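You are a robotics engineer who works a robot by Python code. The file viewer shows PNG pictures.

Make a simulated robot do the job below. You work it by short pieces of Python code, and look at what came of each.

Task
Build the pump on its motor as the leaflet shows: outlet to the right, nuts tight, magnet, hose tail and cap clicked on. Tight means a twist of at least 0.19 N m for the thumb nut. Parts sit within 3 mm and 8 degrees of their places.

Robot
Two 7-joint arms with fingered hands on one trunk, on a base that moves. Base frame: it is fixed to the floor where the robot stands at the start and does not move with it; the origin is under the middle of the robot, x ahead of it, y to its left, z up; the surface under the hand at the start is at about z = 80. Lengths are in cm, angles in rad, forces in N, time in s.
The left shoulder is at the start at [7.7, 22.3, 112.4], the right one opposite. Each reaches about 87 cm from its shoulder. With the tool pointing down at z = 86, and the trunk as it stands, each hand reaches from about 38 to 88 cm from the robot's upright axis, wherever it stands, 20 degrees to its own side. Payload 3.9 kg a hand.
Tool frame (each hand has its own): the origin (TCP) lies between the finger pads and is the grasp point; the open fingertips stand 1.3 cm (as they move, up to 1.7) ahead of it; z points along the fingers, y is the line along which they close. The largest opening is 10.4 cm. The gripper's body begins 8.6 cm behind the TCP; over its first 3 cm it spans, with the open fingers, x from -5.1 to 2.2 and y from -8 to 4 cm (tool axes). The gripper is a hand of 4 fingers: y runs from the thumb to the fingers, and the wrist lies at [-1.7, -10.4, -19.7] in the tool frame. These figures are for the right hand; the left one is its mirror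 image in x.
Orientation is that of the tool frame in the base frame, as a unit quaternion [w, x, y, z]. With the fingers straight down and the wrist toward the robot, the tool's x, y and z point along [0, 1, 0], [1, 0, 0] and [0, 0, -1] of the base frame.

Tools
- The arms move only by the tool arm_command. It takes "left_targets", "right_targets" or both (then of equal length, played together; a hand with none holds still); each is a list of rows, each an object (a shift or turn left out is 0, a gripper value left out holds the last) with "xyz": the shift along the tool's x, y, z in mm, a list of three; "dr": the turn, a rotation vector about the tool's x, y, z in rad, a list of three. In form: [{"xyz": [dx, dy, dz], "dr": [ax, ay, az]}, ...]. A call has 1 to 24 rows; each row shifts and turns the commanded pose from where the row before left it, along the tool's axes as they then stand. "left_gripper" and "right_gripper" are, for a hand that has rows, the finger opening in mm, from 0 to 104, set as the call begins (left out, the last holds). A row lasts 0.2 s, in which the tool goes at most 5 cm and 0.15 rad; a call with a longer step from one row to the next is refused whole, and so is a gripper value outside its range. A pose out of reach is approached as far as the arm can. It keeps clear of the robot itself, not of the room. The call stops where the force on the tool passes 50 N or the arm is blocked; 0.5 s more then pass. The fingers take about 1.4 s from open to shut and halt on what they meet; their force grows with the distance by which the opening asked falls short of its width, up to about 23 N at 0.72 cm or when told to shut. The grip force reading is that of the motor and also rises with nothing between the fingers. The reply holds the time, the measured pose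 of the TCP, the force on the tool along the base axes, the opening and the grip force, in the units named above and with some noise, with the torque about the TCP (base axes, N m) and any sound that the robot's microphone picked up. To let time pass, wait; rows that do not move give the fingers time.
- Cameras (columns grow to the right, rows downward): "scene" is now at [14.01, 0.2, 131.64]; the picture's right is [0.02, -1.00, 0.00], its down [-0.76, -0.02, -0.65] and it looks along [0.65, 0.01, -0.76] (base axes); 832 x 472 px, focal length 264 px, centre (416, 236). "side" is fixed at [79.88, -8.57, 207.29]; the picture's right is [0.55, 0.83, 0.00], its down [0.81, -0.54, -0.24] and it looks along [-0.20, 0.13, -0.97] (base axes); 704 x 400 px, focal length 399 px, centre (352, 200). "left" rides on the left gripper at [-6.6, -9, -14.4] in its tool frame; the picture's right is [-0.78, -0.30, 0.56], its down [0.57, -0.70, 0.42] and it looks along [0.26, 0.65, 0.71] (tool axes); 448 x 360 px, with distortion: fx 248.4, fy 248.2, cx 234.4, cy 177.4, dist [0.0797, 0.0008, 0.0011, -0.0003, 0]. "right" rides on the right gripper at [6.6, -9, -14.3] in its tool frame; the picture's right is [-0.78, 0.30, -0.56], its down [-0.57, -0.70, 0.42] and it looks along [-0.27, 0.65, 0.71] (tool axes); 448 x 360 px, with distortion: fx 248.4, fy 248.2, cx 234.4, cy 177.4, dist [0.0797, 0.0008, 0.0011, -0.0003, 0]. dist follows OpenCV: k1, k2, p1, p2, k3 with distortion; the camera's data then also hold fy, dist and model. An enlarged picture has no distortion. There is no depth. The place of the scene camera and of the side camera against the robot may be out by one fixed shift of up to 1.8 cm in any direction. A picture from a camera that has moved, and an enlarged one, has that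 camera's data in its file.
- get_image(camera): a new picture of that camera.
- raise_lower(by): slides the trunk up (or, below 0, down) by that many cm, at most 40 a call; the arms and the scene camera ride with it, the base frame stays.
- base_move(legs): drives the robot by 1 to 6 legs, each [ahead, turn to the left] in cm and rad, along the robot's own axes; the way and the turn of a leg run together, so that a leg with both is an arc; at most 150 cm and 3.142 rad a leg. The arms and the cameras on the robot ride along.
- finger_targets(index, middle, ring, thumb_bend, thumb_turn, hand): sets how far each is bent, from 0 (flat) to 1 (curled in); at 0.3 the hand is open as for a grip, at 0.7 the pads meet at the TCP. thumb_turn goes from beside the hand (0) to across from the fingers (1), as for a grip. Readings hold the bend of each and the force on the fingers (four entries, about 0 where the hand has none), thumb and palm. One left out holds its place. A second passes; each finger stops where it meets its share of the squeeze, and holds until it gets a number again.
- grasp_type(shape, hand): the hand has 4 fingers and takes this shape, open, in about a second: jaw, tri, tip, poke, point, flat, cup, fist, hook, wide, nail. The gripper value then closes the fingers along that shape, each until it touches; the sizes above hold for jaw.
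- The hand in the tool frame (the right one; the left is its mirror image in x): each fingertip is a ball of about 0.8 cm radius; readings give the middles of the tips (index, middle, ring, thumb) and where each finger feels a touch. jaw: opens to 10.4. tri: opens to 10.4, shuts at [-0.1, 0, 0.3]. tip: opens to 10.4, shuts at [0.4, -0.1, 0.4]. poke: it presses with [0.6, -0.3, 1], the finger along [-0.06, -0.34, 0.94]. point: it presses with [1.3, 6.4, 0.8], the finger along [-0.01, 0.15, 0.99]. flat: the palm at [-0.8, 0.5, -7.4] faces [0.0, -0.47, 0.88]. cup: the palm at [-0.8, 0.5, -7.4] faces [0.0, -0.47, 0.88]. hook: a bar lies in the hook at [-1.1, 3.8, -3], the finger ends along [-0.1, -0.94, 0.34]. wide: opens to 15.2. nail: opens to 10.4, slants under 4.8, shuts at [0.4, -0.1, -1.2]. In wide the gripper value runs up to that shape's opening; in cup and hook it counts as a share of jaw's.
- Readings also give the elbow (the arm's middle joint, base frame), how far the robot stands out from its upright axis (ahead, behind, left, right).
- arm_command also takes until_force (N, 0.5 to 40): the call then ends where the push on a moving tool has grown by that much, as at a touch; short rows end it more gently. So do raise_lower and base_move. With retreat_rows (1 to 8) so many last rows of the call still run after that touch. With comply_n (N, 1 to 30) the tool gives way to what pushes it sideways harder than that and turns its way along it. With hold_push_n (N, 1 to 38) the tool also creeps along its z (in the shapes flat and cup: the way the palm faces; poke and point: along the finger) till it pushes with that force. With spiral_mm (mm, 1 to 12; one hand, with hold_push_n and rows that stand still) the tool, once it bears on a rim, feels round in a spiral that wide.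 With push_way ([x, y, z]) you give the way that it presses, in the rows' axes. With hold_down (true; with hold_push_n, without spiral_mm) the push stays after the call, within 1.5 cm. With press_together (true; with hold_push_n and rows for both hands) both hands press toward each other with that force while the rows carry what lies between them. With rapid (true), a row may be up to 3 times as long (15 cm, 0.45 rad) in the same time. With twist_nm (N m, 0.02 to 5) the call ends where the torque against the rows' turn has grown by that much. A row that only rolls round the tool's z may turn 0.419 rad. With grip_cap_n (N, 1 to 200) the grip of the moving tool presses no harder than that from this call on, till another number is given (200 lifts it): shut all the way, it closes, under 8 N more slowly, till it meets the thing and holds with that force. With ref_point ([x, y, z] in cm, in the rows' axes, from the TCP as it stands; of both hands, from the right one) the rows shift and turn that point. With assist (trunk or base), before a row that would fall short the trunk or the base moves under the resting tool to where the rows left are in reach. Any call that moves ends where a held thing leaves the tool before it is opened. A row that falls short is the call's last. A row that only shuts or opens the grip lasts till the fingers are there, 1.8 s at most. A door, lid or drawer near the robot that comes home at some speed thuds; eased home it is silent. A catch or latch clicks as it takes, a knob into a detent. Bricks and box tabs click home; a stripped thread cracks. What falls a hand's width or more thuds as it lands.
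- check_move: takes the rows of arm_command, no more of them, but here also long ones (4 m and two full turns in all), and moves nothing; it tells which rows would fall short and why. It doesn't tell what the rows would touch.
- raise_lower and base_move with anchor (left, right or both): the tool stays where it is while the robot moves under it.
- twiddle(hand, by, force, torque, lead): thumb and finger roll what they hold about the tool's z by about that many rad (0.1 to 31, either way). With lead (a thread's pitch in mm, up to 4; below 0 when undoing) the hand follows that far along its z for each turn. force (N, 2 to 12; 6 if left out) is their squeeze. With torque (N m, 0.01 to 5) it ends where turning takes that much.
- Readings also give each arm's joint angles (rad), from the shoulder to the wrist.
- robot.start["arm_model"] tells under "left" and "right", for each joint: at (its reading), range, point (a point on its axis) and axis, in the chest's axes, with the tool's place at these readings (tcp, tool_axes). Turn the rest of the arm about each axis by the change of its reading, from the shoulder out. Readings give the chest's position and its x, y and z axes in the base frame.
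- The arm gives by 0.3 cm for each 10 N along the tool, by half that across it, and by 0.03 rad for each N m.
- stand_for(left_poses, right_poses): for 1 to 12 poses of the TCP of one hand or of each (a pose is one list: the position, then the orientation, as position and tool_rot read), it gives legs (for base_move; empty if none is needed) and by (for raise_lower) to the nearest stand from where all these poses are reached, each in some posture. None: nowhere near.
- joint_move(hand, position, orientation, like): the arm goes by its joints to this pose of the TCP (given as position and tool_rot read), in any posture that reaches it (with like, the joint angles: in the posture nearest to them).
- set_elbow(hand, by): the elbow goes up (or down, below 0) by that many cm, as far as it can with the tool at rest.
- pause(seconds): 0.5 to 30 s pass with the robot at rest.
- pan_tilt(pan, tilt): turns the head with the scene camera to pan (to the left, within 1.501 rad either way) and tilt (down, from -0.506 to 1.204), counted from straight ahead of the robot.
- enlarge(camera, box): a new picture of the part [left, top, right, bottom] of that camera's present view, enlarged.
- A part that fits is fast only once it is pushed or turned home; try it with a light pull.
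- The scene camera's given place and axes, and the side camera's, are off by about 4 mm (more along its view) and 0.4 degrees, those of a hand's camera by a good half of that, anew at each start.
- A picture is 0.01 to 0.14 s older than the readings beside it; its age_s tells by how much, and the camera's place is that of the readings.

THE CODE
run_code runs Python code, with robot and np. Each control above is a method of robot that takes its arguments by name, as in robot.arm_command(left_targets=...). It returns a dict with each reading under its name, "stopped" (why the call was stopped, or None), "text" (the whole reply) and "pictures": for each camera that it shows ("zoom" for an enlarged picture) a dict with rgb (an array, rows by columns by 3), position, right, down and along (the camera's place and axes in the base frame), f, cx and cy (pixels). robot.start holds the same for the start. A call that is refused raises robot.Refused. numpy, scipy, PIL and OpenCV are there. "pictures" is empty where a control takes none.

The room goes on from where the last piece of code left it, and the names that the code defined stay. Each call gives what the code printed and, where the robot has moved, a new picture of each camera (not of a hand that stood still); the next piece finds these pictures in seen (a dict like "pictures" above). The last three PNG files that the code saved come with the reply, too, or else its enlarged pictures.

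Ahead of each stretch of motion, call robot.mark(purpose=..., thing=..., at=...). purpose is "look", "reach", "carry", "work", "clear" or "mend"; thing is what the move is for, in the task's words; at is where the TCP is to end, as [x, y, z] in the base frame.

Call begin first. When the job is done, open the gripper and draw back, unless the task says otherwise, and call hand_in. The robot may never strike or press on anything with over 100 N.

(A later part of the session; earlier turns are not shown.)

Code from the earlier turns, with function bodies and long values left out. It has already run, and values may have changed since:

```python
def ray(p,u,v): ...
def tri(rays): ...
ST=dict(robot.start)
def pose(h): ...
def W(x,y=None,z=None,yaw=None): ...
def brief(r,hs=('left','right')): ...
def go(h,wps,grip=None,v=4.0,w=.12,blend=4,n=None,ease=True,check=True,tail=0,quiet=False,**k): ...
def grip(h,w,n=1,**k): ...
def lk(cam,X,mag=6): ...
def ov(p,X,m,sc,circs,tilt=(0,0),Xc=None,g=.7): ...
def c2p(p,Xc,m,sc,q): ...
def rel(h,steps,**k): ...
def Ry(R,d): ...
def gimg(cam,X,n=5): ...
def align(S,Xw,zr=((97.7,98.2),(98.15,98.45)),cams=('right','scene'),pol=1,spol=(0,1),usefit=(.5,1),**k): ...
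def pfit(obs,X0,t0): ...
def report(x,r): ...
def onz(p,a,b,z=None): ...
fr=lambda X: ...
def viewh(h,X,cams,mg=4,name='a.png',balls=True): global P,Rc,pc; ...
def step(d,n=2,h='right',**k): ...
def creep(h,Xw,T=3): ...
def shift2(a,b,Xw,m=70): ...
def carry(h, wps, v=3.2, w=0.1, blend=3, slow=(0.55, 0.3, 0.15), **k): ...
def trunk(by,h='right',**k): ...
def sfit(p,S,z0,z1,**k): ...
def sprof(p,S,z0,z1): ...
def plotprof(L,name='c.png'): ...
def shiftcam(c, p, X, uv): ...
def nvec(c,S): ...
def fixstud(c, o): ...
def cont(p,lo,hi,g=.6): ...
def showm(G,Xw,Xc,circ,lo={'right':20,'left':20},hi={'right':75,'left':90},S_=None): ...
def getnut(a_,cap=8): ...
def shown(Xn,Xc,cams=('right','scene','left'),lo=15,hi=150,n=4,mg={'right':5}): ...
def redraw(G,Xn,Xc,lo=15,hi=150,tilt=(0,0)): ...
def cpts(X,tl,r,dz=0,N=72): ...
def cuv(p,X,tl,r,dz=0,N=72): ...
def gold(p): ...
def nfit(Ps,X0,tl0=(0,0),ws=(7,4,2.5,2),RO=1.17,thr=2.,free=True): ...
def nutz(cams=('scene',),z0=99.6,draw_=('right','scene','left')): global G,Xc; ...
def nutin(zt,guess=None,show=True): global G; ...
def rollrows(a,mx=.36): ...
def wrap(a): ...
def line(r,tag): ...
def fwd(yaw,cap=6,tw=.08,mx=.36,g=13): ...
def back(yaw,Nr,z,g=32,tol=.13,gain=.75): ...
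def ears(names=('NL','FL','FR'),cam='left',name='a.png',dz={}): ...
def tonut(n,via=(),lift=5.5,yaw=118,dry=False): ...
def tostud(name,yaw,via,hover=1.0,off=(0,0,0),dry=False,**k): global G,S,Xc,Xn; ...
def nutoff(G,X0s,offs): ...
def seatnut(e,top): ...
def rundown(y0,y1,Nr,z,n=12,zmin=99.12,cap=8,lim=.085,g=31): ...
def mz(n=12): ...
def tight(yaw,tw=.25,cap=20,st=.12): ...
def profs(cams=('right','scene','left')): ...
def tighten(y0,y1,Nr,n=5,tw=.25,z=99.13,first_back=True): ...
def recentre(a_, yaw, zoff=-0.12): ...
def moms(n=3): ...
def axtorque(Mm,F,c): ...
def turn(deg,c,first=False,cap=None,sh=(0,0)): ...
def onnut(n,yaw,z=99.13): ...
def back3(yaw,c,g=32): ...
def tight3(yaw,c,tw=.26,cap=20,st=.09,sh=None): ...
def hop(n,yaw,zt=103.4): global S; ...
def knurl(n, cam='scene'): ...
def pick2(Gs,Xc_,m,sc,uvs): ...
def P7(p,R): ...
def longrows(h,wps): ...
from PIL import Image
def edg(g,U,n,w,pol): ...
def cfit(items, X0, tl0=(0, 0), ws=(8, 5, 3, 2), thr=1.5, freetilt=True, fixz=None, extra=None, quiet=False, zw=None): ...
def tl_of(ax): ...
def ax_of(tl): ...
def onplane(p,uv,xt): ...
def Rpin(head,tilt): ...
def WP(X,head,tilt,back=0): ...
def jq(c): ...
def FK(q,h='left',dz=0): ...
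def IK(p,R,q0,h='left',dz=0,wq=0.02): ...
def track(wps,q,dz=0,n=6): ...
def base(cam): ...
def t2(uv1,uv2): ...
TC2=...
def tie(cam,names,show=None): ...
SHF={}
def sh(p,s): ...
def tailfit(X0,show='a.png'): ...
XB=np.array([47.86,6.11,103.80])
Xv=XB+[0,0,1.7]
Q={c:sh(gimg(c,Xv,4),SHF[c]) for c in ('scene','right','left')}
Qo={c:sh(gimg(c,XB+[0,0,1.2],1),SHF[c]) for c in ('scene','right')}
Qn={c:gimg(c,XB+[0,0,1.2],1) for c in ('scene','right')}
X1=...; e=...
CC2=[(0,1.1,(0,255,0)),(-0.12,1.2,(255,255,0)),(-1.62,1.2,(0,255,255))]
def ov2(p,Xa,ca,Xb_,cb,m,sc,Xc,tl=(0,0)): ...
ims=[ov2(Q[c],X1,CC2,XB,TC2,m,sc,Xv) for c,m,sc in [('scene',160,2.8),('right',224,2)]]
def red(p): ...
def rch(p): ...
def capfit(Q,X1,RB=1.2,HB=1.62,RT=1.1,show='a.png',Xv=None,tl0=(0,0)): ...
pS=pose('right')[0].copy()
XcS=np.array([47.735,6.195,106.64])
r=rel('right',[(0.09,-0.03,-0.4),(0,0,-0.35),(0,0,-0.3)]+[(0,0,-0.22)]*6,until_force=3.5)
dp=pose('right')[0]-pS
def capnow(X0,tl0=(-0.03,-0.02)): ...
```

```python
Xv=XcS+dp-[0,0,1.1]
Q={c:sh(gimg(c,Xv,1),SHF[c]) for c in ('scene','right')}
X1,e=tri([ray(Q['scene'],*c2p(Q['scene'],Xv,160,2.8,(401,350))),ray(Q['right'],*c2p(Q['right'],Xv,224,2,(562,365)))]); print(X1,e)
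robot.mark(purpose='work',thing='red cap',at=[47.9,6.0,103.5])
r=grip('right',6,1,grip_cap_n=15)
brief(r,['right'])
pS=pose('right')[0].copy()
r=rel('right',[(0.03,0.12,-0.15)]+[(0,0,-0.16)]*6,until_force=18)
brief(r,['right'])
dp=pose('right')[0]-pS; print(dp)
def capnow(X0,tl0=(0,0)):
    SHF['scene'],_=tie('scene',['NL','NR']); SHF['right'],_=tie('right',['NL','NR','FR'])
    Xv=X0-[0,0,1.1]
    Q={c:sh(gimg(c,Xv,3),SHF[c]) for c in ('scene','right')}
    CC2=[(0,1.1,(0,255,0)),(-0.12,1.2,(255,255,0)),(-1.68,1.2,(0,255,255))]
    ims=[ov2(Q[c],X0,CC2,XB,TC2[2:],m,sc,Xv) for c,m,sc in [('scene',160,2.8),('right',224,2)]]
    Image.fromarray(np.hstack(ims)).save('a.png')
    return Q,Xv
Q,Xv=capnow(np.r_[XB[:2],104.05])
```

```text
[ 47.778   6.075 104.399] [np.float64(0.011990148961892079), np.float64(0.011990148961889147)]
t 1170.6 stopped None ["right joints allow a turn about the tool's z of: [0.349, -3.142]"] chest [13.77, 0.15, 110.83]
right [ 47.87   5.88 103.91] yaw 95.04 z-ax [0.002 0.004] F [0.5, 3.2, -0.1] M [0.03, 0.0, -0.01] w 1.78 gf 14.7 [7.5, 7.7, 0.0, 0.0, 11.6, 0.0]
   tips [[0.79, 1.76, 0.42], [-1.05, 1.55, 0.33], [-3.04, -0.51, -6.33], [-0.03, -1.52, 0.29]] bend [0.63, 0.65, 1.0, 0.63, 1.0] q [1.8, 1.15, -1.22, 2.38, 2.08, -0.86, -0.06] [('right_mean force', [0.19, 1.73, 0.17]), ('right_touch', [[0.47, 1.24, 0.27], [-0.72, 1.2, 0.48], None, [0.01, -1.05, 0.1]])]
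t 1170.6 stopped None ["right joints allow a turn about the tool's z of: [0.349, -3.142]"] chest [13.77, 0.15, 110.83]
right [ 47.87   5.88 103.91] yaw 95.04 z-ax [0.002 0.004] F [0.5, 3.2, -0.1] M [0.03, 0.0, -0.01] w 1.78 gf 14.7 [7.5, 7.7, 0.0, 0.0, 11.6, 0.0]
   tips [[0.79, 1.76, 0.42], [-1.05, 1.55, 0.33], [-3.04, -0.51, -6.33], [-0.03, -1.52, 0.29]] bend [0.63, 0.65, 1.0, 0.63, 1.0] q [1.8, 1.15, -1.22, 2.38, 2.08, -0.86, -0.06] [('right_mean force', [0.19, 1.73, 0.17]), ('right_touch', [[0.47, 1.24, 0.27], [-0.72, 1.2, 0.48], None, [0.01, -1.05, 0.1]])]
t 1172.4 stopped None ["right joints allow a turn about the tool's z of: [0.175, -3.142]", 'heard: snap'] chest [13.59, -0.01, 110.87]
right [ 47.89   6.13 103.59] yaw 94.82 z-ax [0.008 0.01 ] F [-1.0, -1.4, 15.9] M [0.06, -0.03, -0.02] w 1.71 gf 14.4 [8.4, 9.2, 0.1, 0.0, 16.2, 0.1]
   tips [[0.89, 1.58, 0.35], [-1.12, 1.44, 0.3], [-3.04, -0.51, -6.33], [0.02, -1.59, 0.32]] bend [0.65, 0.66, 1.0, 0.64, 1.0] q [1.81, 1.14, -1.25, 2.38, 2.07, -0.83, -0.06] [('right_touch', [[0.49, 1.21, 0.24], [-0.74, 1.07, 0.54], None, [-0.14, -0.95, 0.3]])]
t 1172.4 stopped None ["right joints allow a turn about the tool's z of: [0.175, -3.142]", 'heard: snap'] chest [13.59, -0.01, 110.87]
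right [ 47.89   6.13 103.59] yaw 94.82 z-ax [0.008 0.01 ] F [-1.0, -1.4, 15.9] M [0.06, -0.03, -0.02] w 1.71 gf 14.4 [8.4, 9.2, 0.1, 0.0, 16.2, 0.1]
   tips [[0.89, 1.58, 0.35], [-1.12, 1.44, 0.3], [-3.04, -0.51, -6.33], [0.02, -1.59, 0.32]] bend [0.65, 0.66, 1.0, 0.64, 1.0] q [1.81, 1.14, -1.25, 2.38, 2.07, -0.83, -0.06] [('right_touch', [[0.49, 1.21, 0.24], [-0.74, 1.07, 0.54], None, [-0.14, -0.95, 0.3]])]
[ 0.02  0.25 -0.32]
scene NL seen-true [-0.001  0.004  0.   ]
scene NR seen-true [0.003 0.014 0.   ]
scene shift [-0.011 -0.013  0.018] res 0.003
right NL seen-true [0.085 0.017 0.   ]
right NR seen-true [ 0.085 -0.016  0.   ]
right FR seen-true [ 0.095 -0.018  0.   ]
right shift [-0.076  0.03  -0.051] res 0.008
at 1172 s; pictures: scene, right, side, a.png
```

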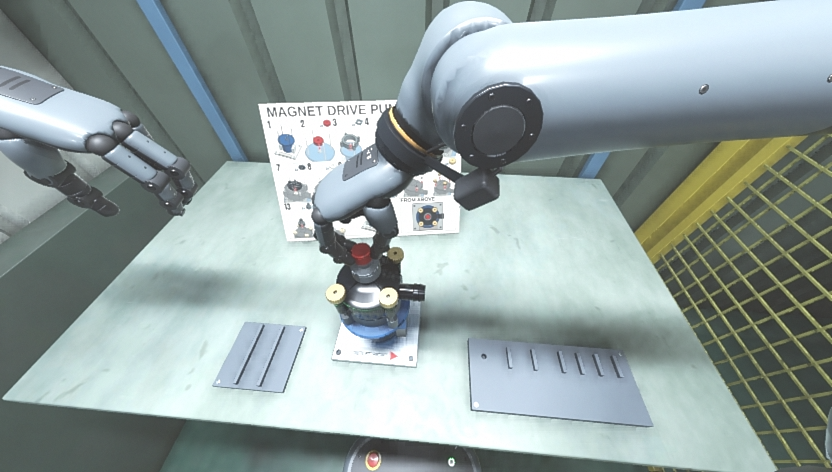

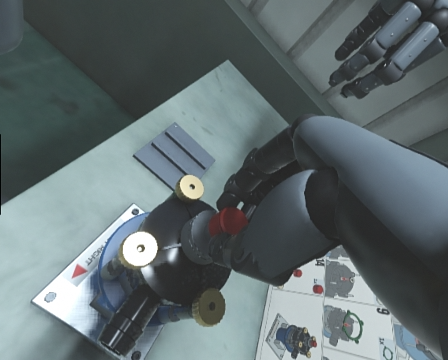

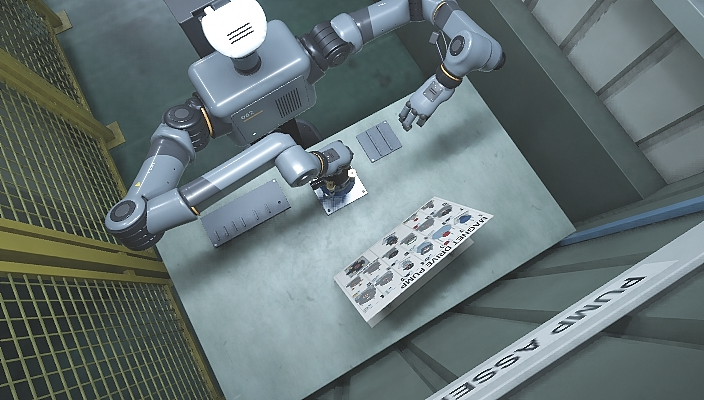

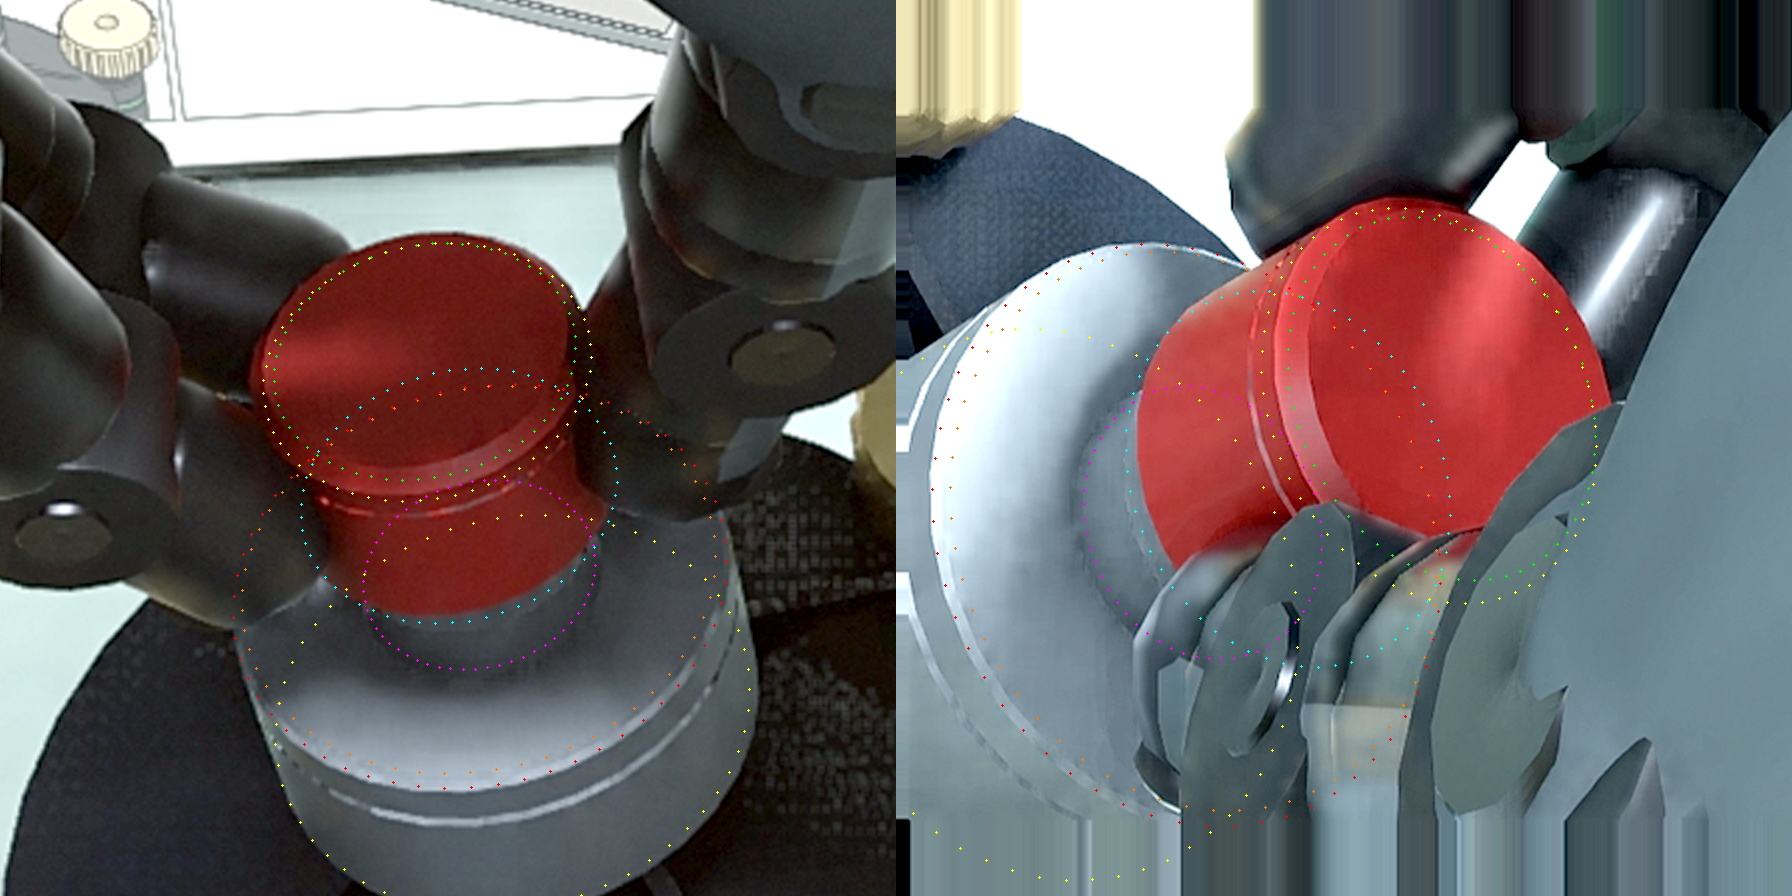

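```python
def captop(Q,Xv,uv1,uv2):
    X1,e=tri([ray(Q['scene'],*c2p(Q['scene'],Xv,160,2.8,uv1)),ray(Q['right'],*c2p(Q['right'],Xv,224,2,uv2))])
    it=[(red(Q['scene']),0,1.1,-1,(330,60)),(rch(Q['scene']),0,1.1,0,(140,250)),(red(Q['scene']),-1.68,1.2,-1,(130,270)),
        (red(Q['right']),0,1.1,-1,(20,90)),(rch(Q['right']),0,1.1,0,(160,260)),(red(Q['right']),-1.68,1.2,-1,(160,255))]
    print('tri',X1); return cfit(it,X1,ws=(4,3,2),thr=0.8)
xc=captop(Q,Xv,(415,349),(1461-896,385))
robot.mark(purpose='work',thing='red cap',at=[47.9,6.05,103.9])
r=rel('right',[(0,-0.03,0.35),(0,0,0.3),(0,0,0.22),(0,0,0.18),(0,0,0),(0,0,0)],until_force=21)
brief(r,['right'])
Q,Xv=capnow(xc[:3])
```

```text
tri [ 47.892   6.179 104.124]
X [ 47.872   6.153 104.177] tilt [-0.8  1.5]
   scene 0 1.1 19 med -0.29 mad 0.29
   scene 0 1.1 21 med -0.18 mad 0.37
   scene -1.68 1.2 26 med -0.21 mad 0.24
   right 0 1.1 10 med -0.3 mad 0.42
   right 0 1.1 20 med 0.1 mad 0.42
   right -1.68 1.2 19 med -0.21 mad 0.24
t 1173.7 stopped None ["right joints allow a turn about the tool's z of: [0.349, -3.142]"] chest [13.78, 0.09, 110.77]
right [ 47.94   6.1  103.64] yaw 95.16 z-ax [-0.     0.002] F [-0.7, 0.2, -4.7] M [0.04, 0.0, -0.01] w 1.63 gf 14.8 [7.5, 7.9, 0.0, 0.0, 12.7, 0.0]
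   tips [[0.77, 1.57, 0.34], [-1.08, 1.52, 0.32], [-3.04, -0.51, -6.33], [0.02, -1.59, 0.32]] bend [0.64, 0.65, 1.0, 0.64, 1.0] q [1.81, 1.14, -1.24, 2.38, 2.08, -0.85, -0.06] [('right_mean force', [-0.84, 0.12, -3.46]), ('right_touch', [[0.52, 1.18, 0.27], [-0.74, 1.15, 0.36], None, [0.04, -1.03, 0.24]])]
t 1173.7 stopped None ["right joints allow a turn about the tool's z of: [0.349, -3.142]"] chest [13.78, 0.09, 110.77]
right [ 47.94   6.1  103.64] yaw 95.16 z-ax [-0.     0.002] F [-0.7, 0.2, -4.7] M [0.04, 0.0, -0.01] w 1.63 gf 14.8 [7.5, 7.9, 0.0, 0.0, 12.7, 0.0]
   tips [[0.77, 1.57, 0.34], [-1.08, 1.52, 0.32], [-3.04, -0.51, -6.33], [0.02, -1.59, 0.32]] bend [0.64, 0.65, 1.0, 0.64, 1.0] q [1.81, 1.14, -1.24, 2.38, 2.08, -0.85, -0.06] [('right_mean force', [-0.84, 0.12, -3.46]), ('right_touch', [[0.52, 1.18, 0.27], [-0.74, 1.15, 0.36], None, [0.04, -1.03, 0.24]])]
scene NL seen-true [0.008 0.01  0.   ]
scene NR seen-true [0.01  0.015 0.   ]
scene shift [-0.013 -0.014  0.008] res 0.002
right NL seen-true [ 0.067 -0.057  0.   ]
right NR seen-true [ 0.08  -0.047  0.   ]
right FR seen-true [ 0.056 -0.035  0.   ]
right shift [-0.077  0.027  0.041] res 0.007
at 1174 s; pictures: scene, side, a.png
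```

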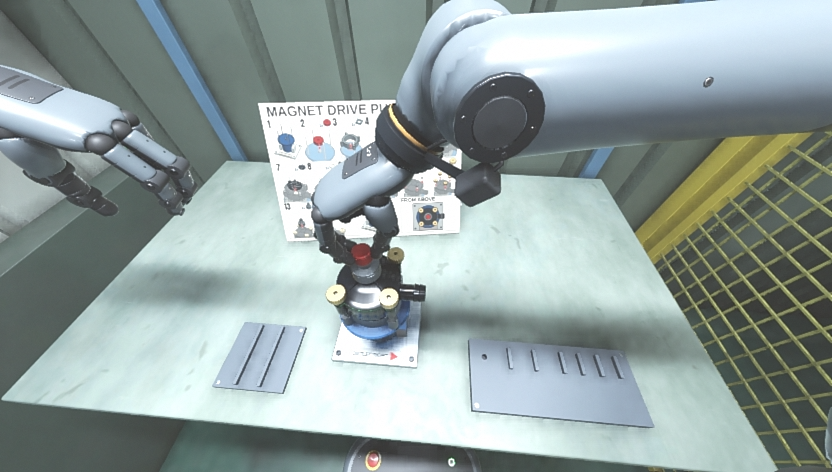

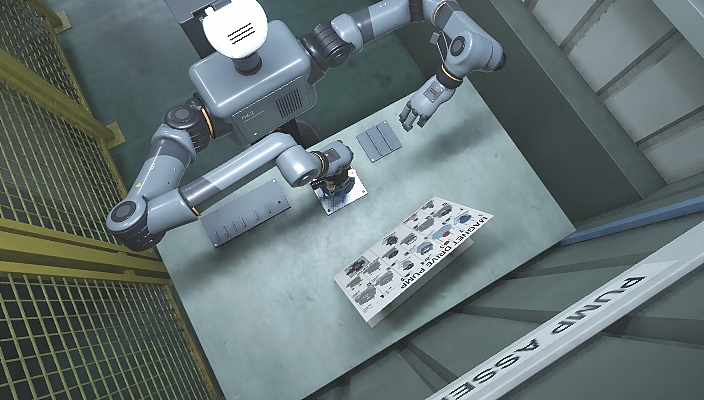

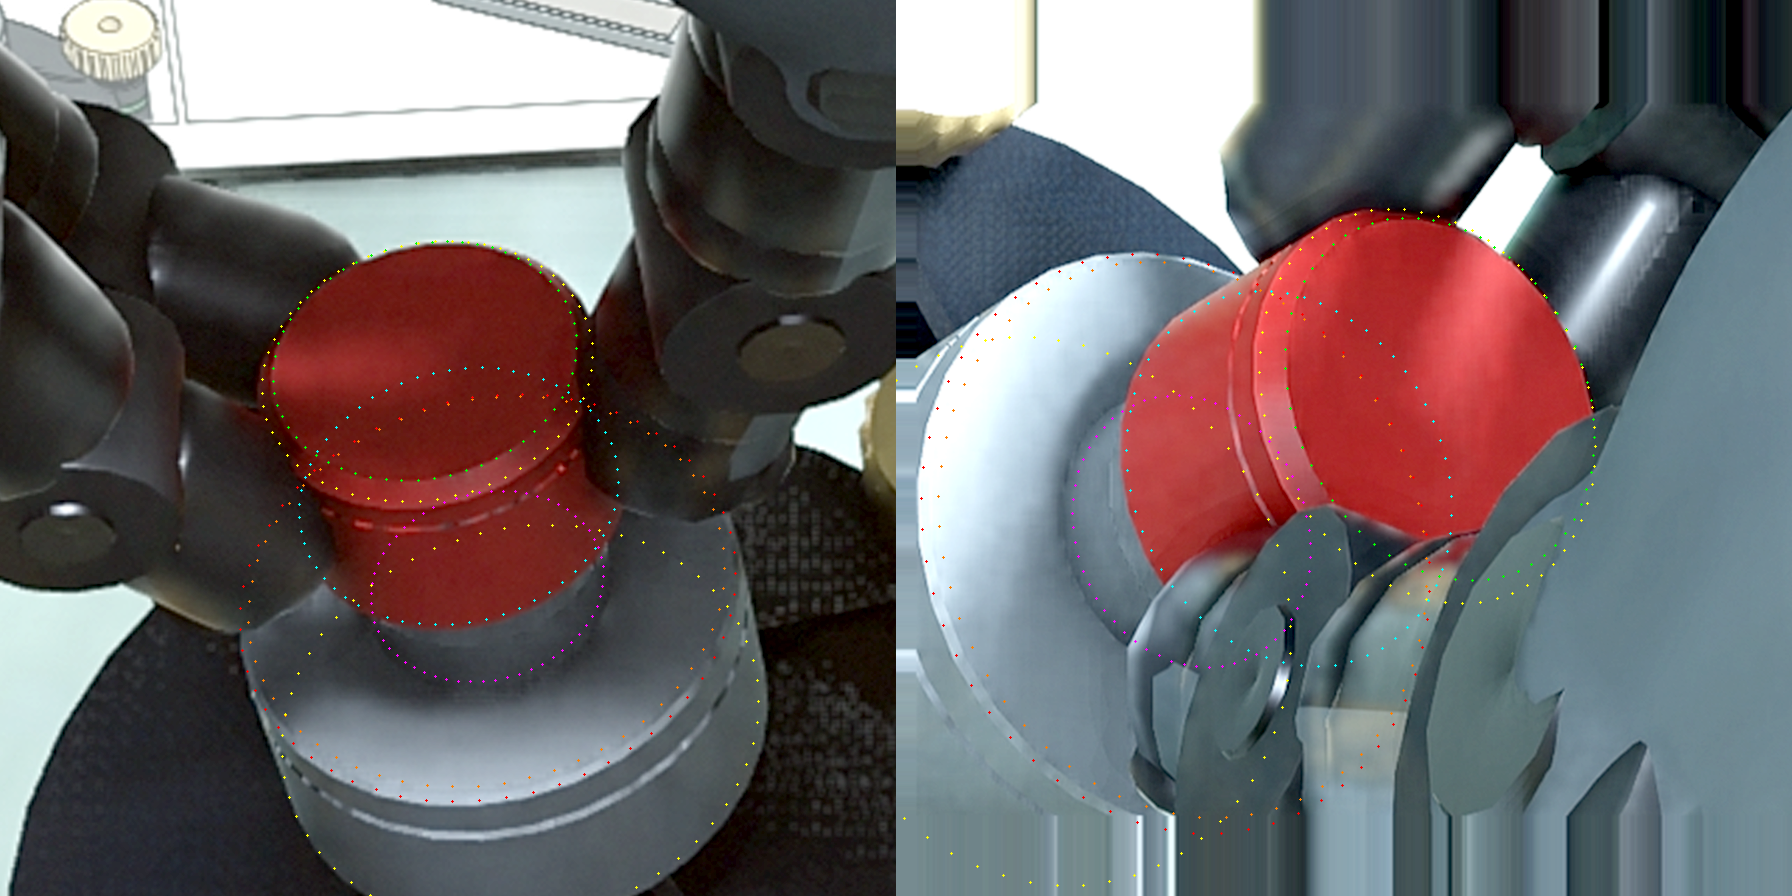

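```python
pR=pose('right')[0]
wps=[W(pR[0],pR[1],108.2,95),W(52,-17,109,88)]
print(robot.check_move(right_targets=longrows('right',wps))['text'].split('\n')[0][:300])
robot.mark(purpose='clear',thing='red cap',at=[52,-17,109])
r=grip('right',50,1); brief(r,['right'])
assert ST['right_grip_width']>4
pR=pose('right')[0]
r=go('right',[W(pR[0],pR[1],108.2,95),W(52,-17,109,88)],v=2.8,w=0.08,blend=1.5)
brief(r)
z=robot.enlarge(camera='scene',box=[290,232,480,372]); Image.fromarray(z['pictures']['zoom']['rgb']).save('a.png')
z=robot.enlarge(camera='side',box=[290,140,400,222]); Image.fromarray(z['pictures']['zoom']['rgb']).save('b.png')
ims=[lk(c,np.array([47.85,6.08,98.5]),3.2)['rgb'] for c in ('left','right')]
H=min(i.shape[0] for i in ims)
Image.fromarray(np.hstack([i[:H] for i in ims])).resize((1792,720),Image.LANCZOS).save('c.png')
```

```text
every row is in reach
t 1175.3 stopped None ["right joints allow a turn about the tool's z of: [0.349, -3.142]"] chest [13.77, 0.09, 110.78]
right [ 48.07   6.16 103.81] yaw 95.16 z-ax [0.002 0.002] F [-0.4, -0.2, 0.5] M [0.01, -0.02, -0.03] w 4.98 gf 0.1 [0.0, 0.0, 0.0, 0.1, 0.0, 0.0]
   tips [[0.99, 3.21, 0.38], [-1.11, 3.26, 0.41], [-3.04, -0.68, -5.44], [-0.01, -3.41, 0.3]] bend [0.51, 0.51, 0.95, 0.51, 1.0] q [1.81, 1.14, -1.24, 2.38, 2.08, -0.85, -0.06] [('right_mean force', [-0.31, 0.19, -1.08])]
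t 1175.3 stopped None ["right joints allow a turn about the tool's z of: [0.349, -3.142]"] chest [13.77, 0.09, 110.78]
right [ 48.07   6.16 103.81] yaw 95.16 z-ax [0.002 0.002] F [-0.4, -0.2, 0.5] M [0.01, -0.02, -0.03] w 4.98 gf 0.1 [0.0, 0.0, 0.0, 0.1, 0.0, 0.0]
   tips [[0.99, 3.21, 0.38], [-1.11, 3.26, 0.41], [-3.04, -0.68, -5.44], [-0.01, -3.41, 0.3]] bend [0.51, 0.51, 0.95, 0.51, 1.0] q [1.81, 1.14, -1.24, 2.38, 2.08, -0.85, -0.06] [('right_mean force', [-0.31, 0.19, -1.08])]
t 1178.3 stopped None ["right joints allow a turn about the tool's z of: [0.524, -2.618]"] chest [13.78, 0.08, 110.89]
right [ 51.93 -17.18 109.09] yaw 87.94 z-ax [-0.006 -0.002] F [-0.3, -0.1, 0.1] M [0.03, 0.01, 0.0] w 4.98 gf 0.0 [0.0, 0.1, 0.0, 0.0, 0.1, 0.0]
   tips [[0.99, 3.21, 0.38], [-1.11, 3.26, 0.41], [-3.04, -0.68, -5.44], [-0.01, -3.41, 0.3]] bend [0.51, 0.51, 0.95, 0.51, 1.0] q [1.56, 1.85, -0.98, 2.3, 2.57, -1.24, -0.67] []
t 1178.3 stopped None ["right joints allow a turn about the tool's z of: [0.524, -2.618]"] chest [13.78, 0.08, 110.89]
left [ 50.13  30.98 109.08] yaw -80.02 z-ax [-0.     0.002] F [0.1, -0.4, 1.0] M [-0.01, 0.02, 0.01] w 5.92 gf 0.1 [0.0, 0.0, 0.1, 0.0, 0.1, 0.1]
   tips [[-1.06, 3.61, 0.36], [1.16, 3.67, 0.34], [3.05, -0.66, -5.42], [0.15, -3.84, 0.36]] bend [0.48, 0.48, 0.95, 0.47, 1.0] q [-0.09, 1.52, 0.54, 1.86, -0.91, 1.69, 2.18] []
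right [ 51.93 -17.18 109.09] yaw 87.94 z-ax [-0.006 -0.002] F [-0.3, -0.1, 0.1] M [0.03, 0.01, 0.0] w 4.98 gf 0.0 [0.0, 0.1, 0.0, 0.0, 0.1, 0.0]
   tips [[0.99, 3.21, 0.38], [-1.11, 3.26, 0.41], [-3.04, -0.68, -5.44], [-0.01, -3.41, 0.3]] bend [0.51, 0.51, 0.95, 0.51, 1.0] q [1.56, 1.85, -0.98, 2.3, 2.57, -1.24, -0.67] []
at 1178 s; pictures: scene, right, side, a.png, b.png, c.png
```

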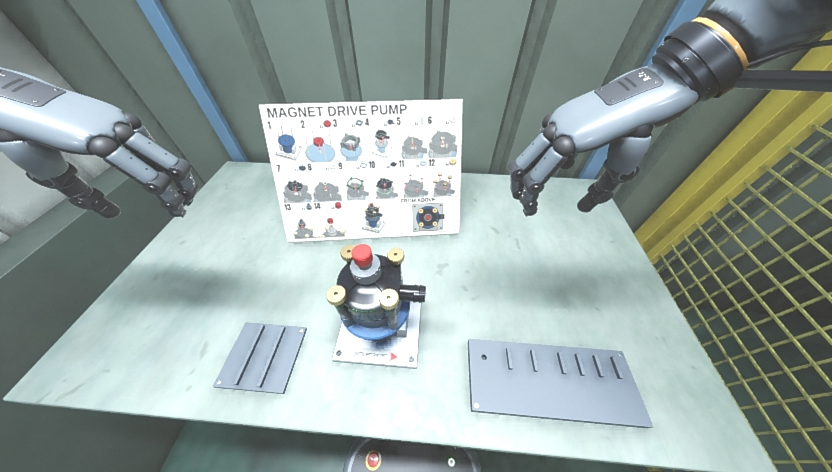

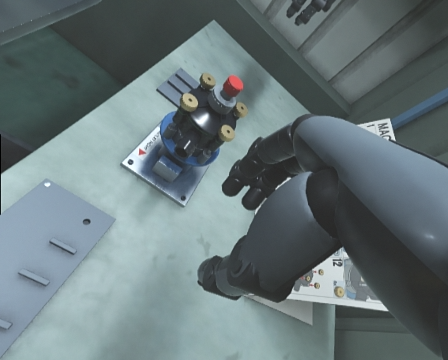

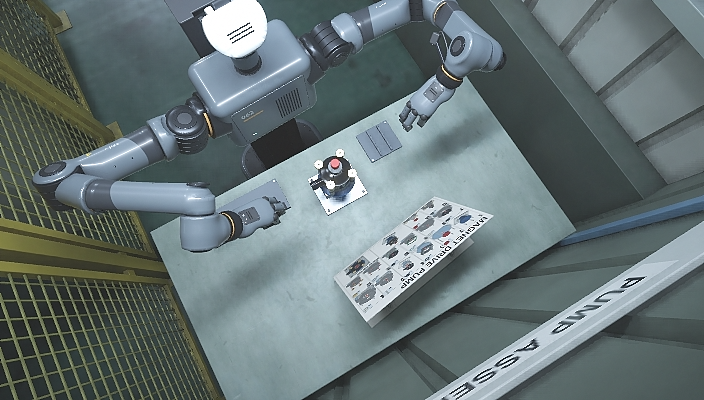

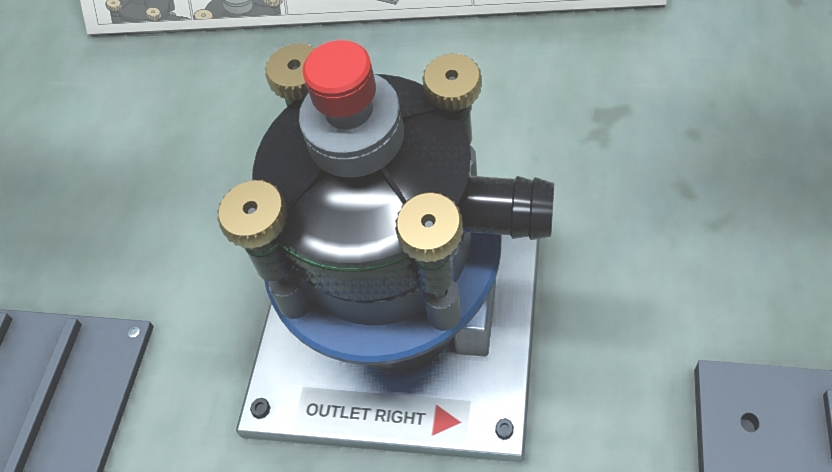

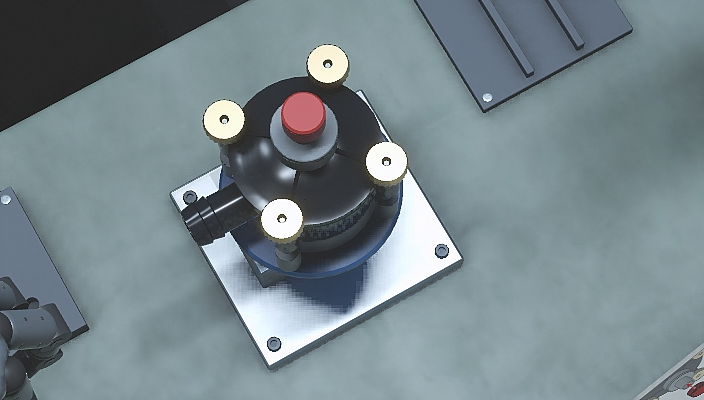

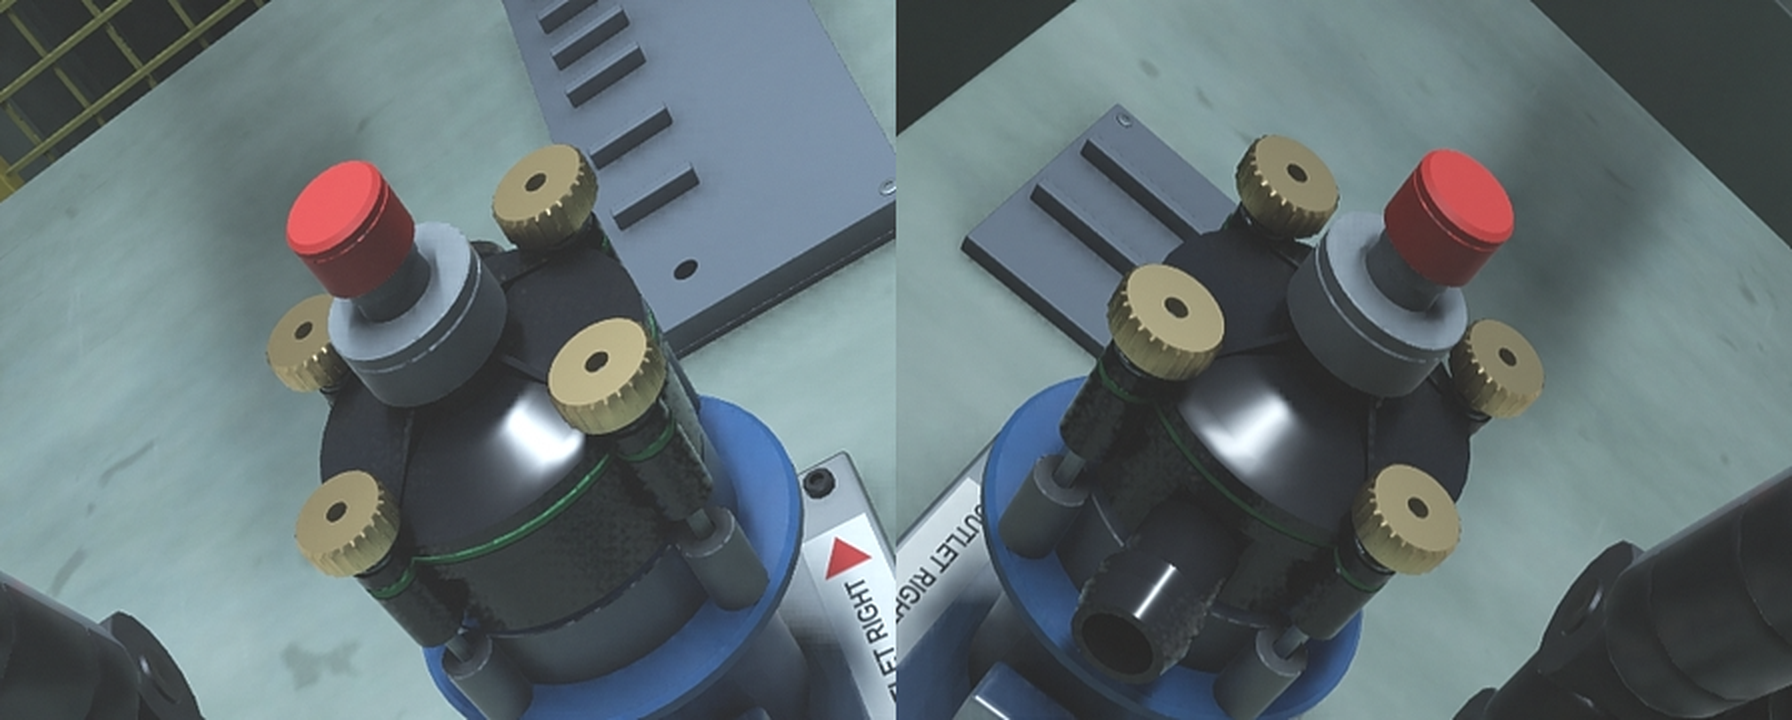

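```python
SHF['scene'],_=tie('scene',['NL','NR','FR']); SHF['right'],_=tie('right',['NL','NR','FR','FL']); SHF['left'],_=tie('left',['NL','NR','FR','FL'])
Xv=XB-[0,0,1.5]
Q={c:sh(gimg(c,Xv,3),SHF[c]) for c in ('scene','right','left')}
X0=np.array([47.86,6.12,104.16])
it=[(red(Q['scene']),0,1.1,-1,(330,60)),(rch(Q['scene']),0,1.1,0,(140,250)),(red(Q['scene']),-1.68,1.2,-1,(130,270)),
    (red(Q['right']),0,1.1,-1,(40,110)),(rch(Q['right']),0,1.1,0,(200,320)),(red(Q['right']),-1.68,1.2,-1,(190,320)),
    (red(Q['left']),0,1.1,-1,(250,320)),(rch(Q['left']),0,1.1,0,(40,160)),(red(Q['left']),-1.68,1.2,-1,(40,160))]
xc=cfit(it,X0,ws=(4,3,2),thr=0.8)
CC2=[(0,1.1,(0,255,0)),(-1.68,1.2,(0,255,255))]
ims=[ov2(Q[c],xc[:3],CC2,XB,TC2[2:],160,2,Xv,tl=xc[3:]) for c in ('scene','right','left')]
Image.fromarray(np.hstack(ims)).save('a.png')
z=robot.enlarge(camera='scene',box=[350,196,455,240]); Image.fromarray(z['pictures']['zoom']['rgb']).save('b.png')
z=robot.enlarge(camera='scene',box=[255,95,470,245]); Image.fromarray(z['pictures']['zoom']['rgb']).save('c.png')
```

```text
scene NL seen-true [0.011 0.023 0.   ]
scene NR seen-true [0.015 0.029 0.   ]
scene FR seen-true [0.022 0.032 0.   ]
scene shift [-0.015 -0.028 -0.001] res 0.005
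right NL seen-true [0.097 0.028 0.   ]
right NR seen-true [ 0.116 -0.016  0.   ]
right FR seen-true [ 0.133 -0.01   0.   ]
right FL seen-true [0.124 0.027 0.   ]
right shift [-0.11   0.075 -0.061] res 0.009
left NL seen-true [ 0.025 -0.086  0.   ]
left NR seen-true [ 0.026 -0.107  0.   ]
left FR seen-true [ 0.05  -0.137  0.   ]
left FL seen-true [ 0.049 -0.114  0.   ]
left shift [-0.02   0.021 -0.068] res 0.009
X [ 47.872   6.155 104.156] tilt [-1.5  0.5]
   scene 0 1.1 16 med -0.79 mad 0.79
   scene 0 1.1 23 med 0.01 mad 0.01
   scene -1.68 1.2 29 med -0.25 mad 0.25
   right 0 1.1 15 med -0.76 mad 0.76
   right 0 1.1 25 med -0.5 mad 0.5
   right -1.68 1.2 27 med 0.01 mad 0.25
   left 0 1.1 15 med -0.49 mad 0.49
   left 0 1.1 25 med -0.26 mad 0.26
   left -1.68 1.2 25 med 0.23 mad 0.23
at 1178 s; pictures: a.png, b.png, c.png
```

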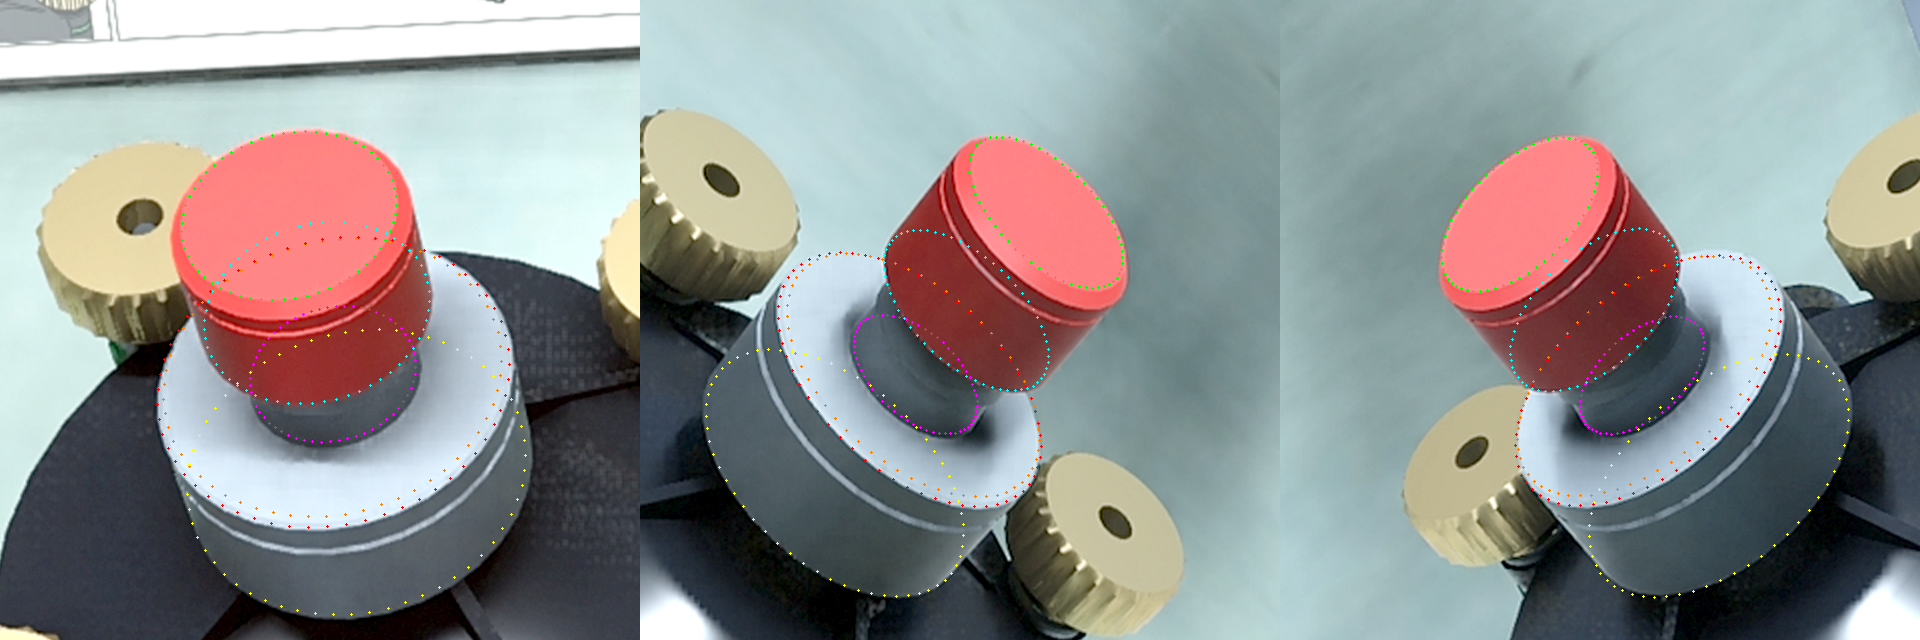

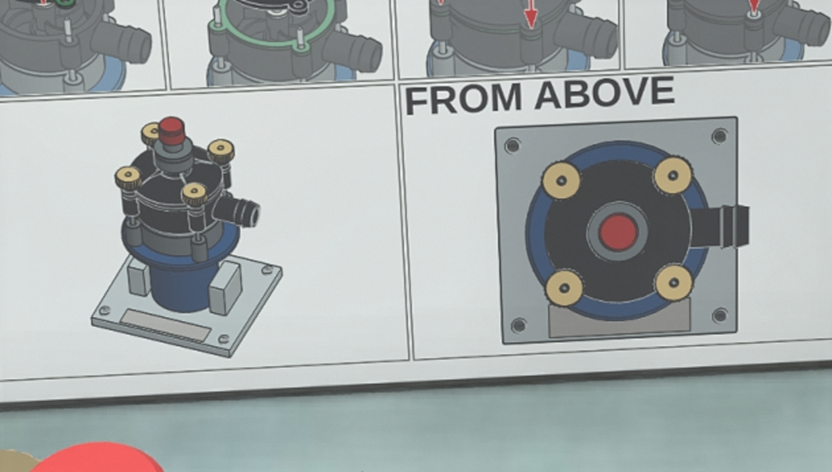

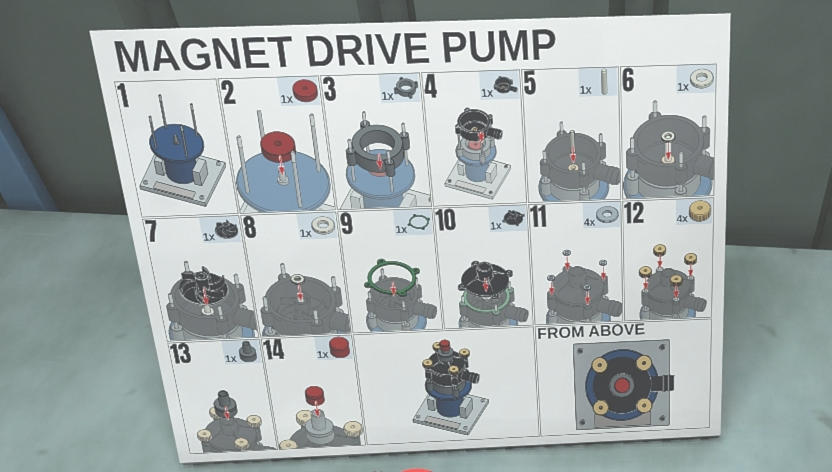

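Request:
hand_in()

```text
Handed in.
```

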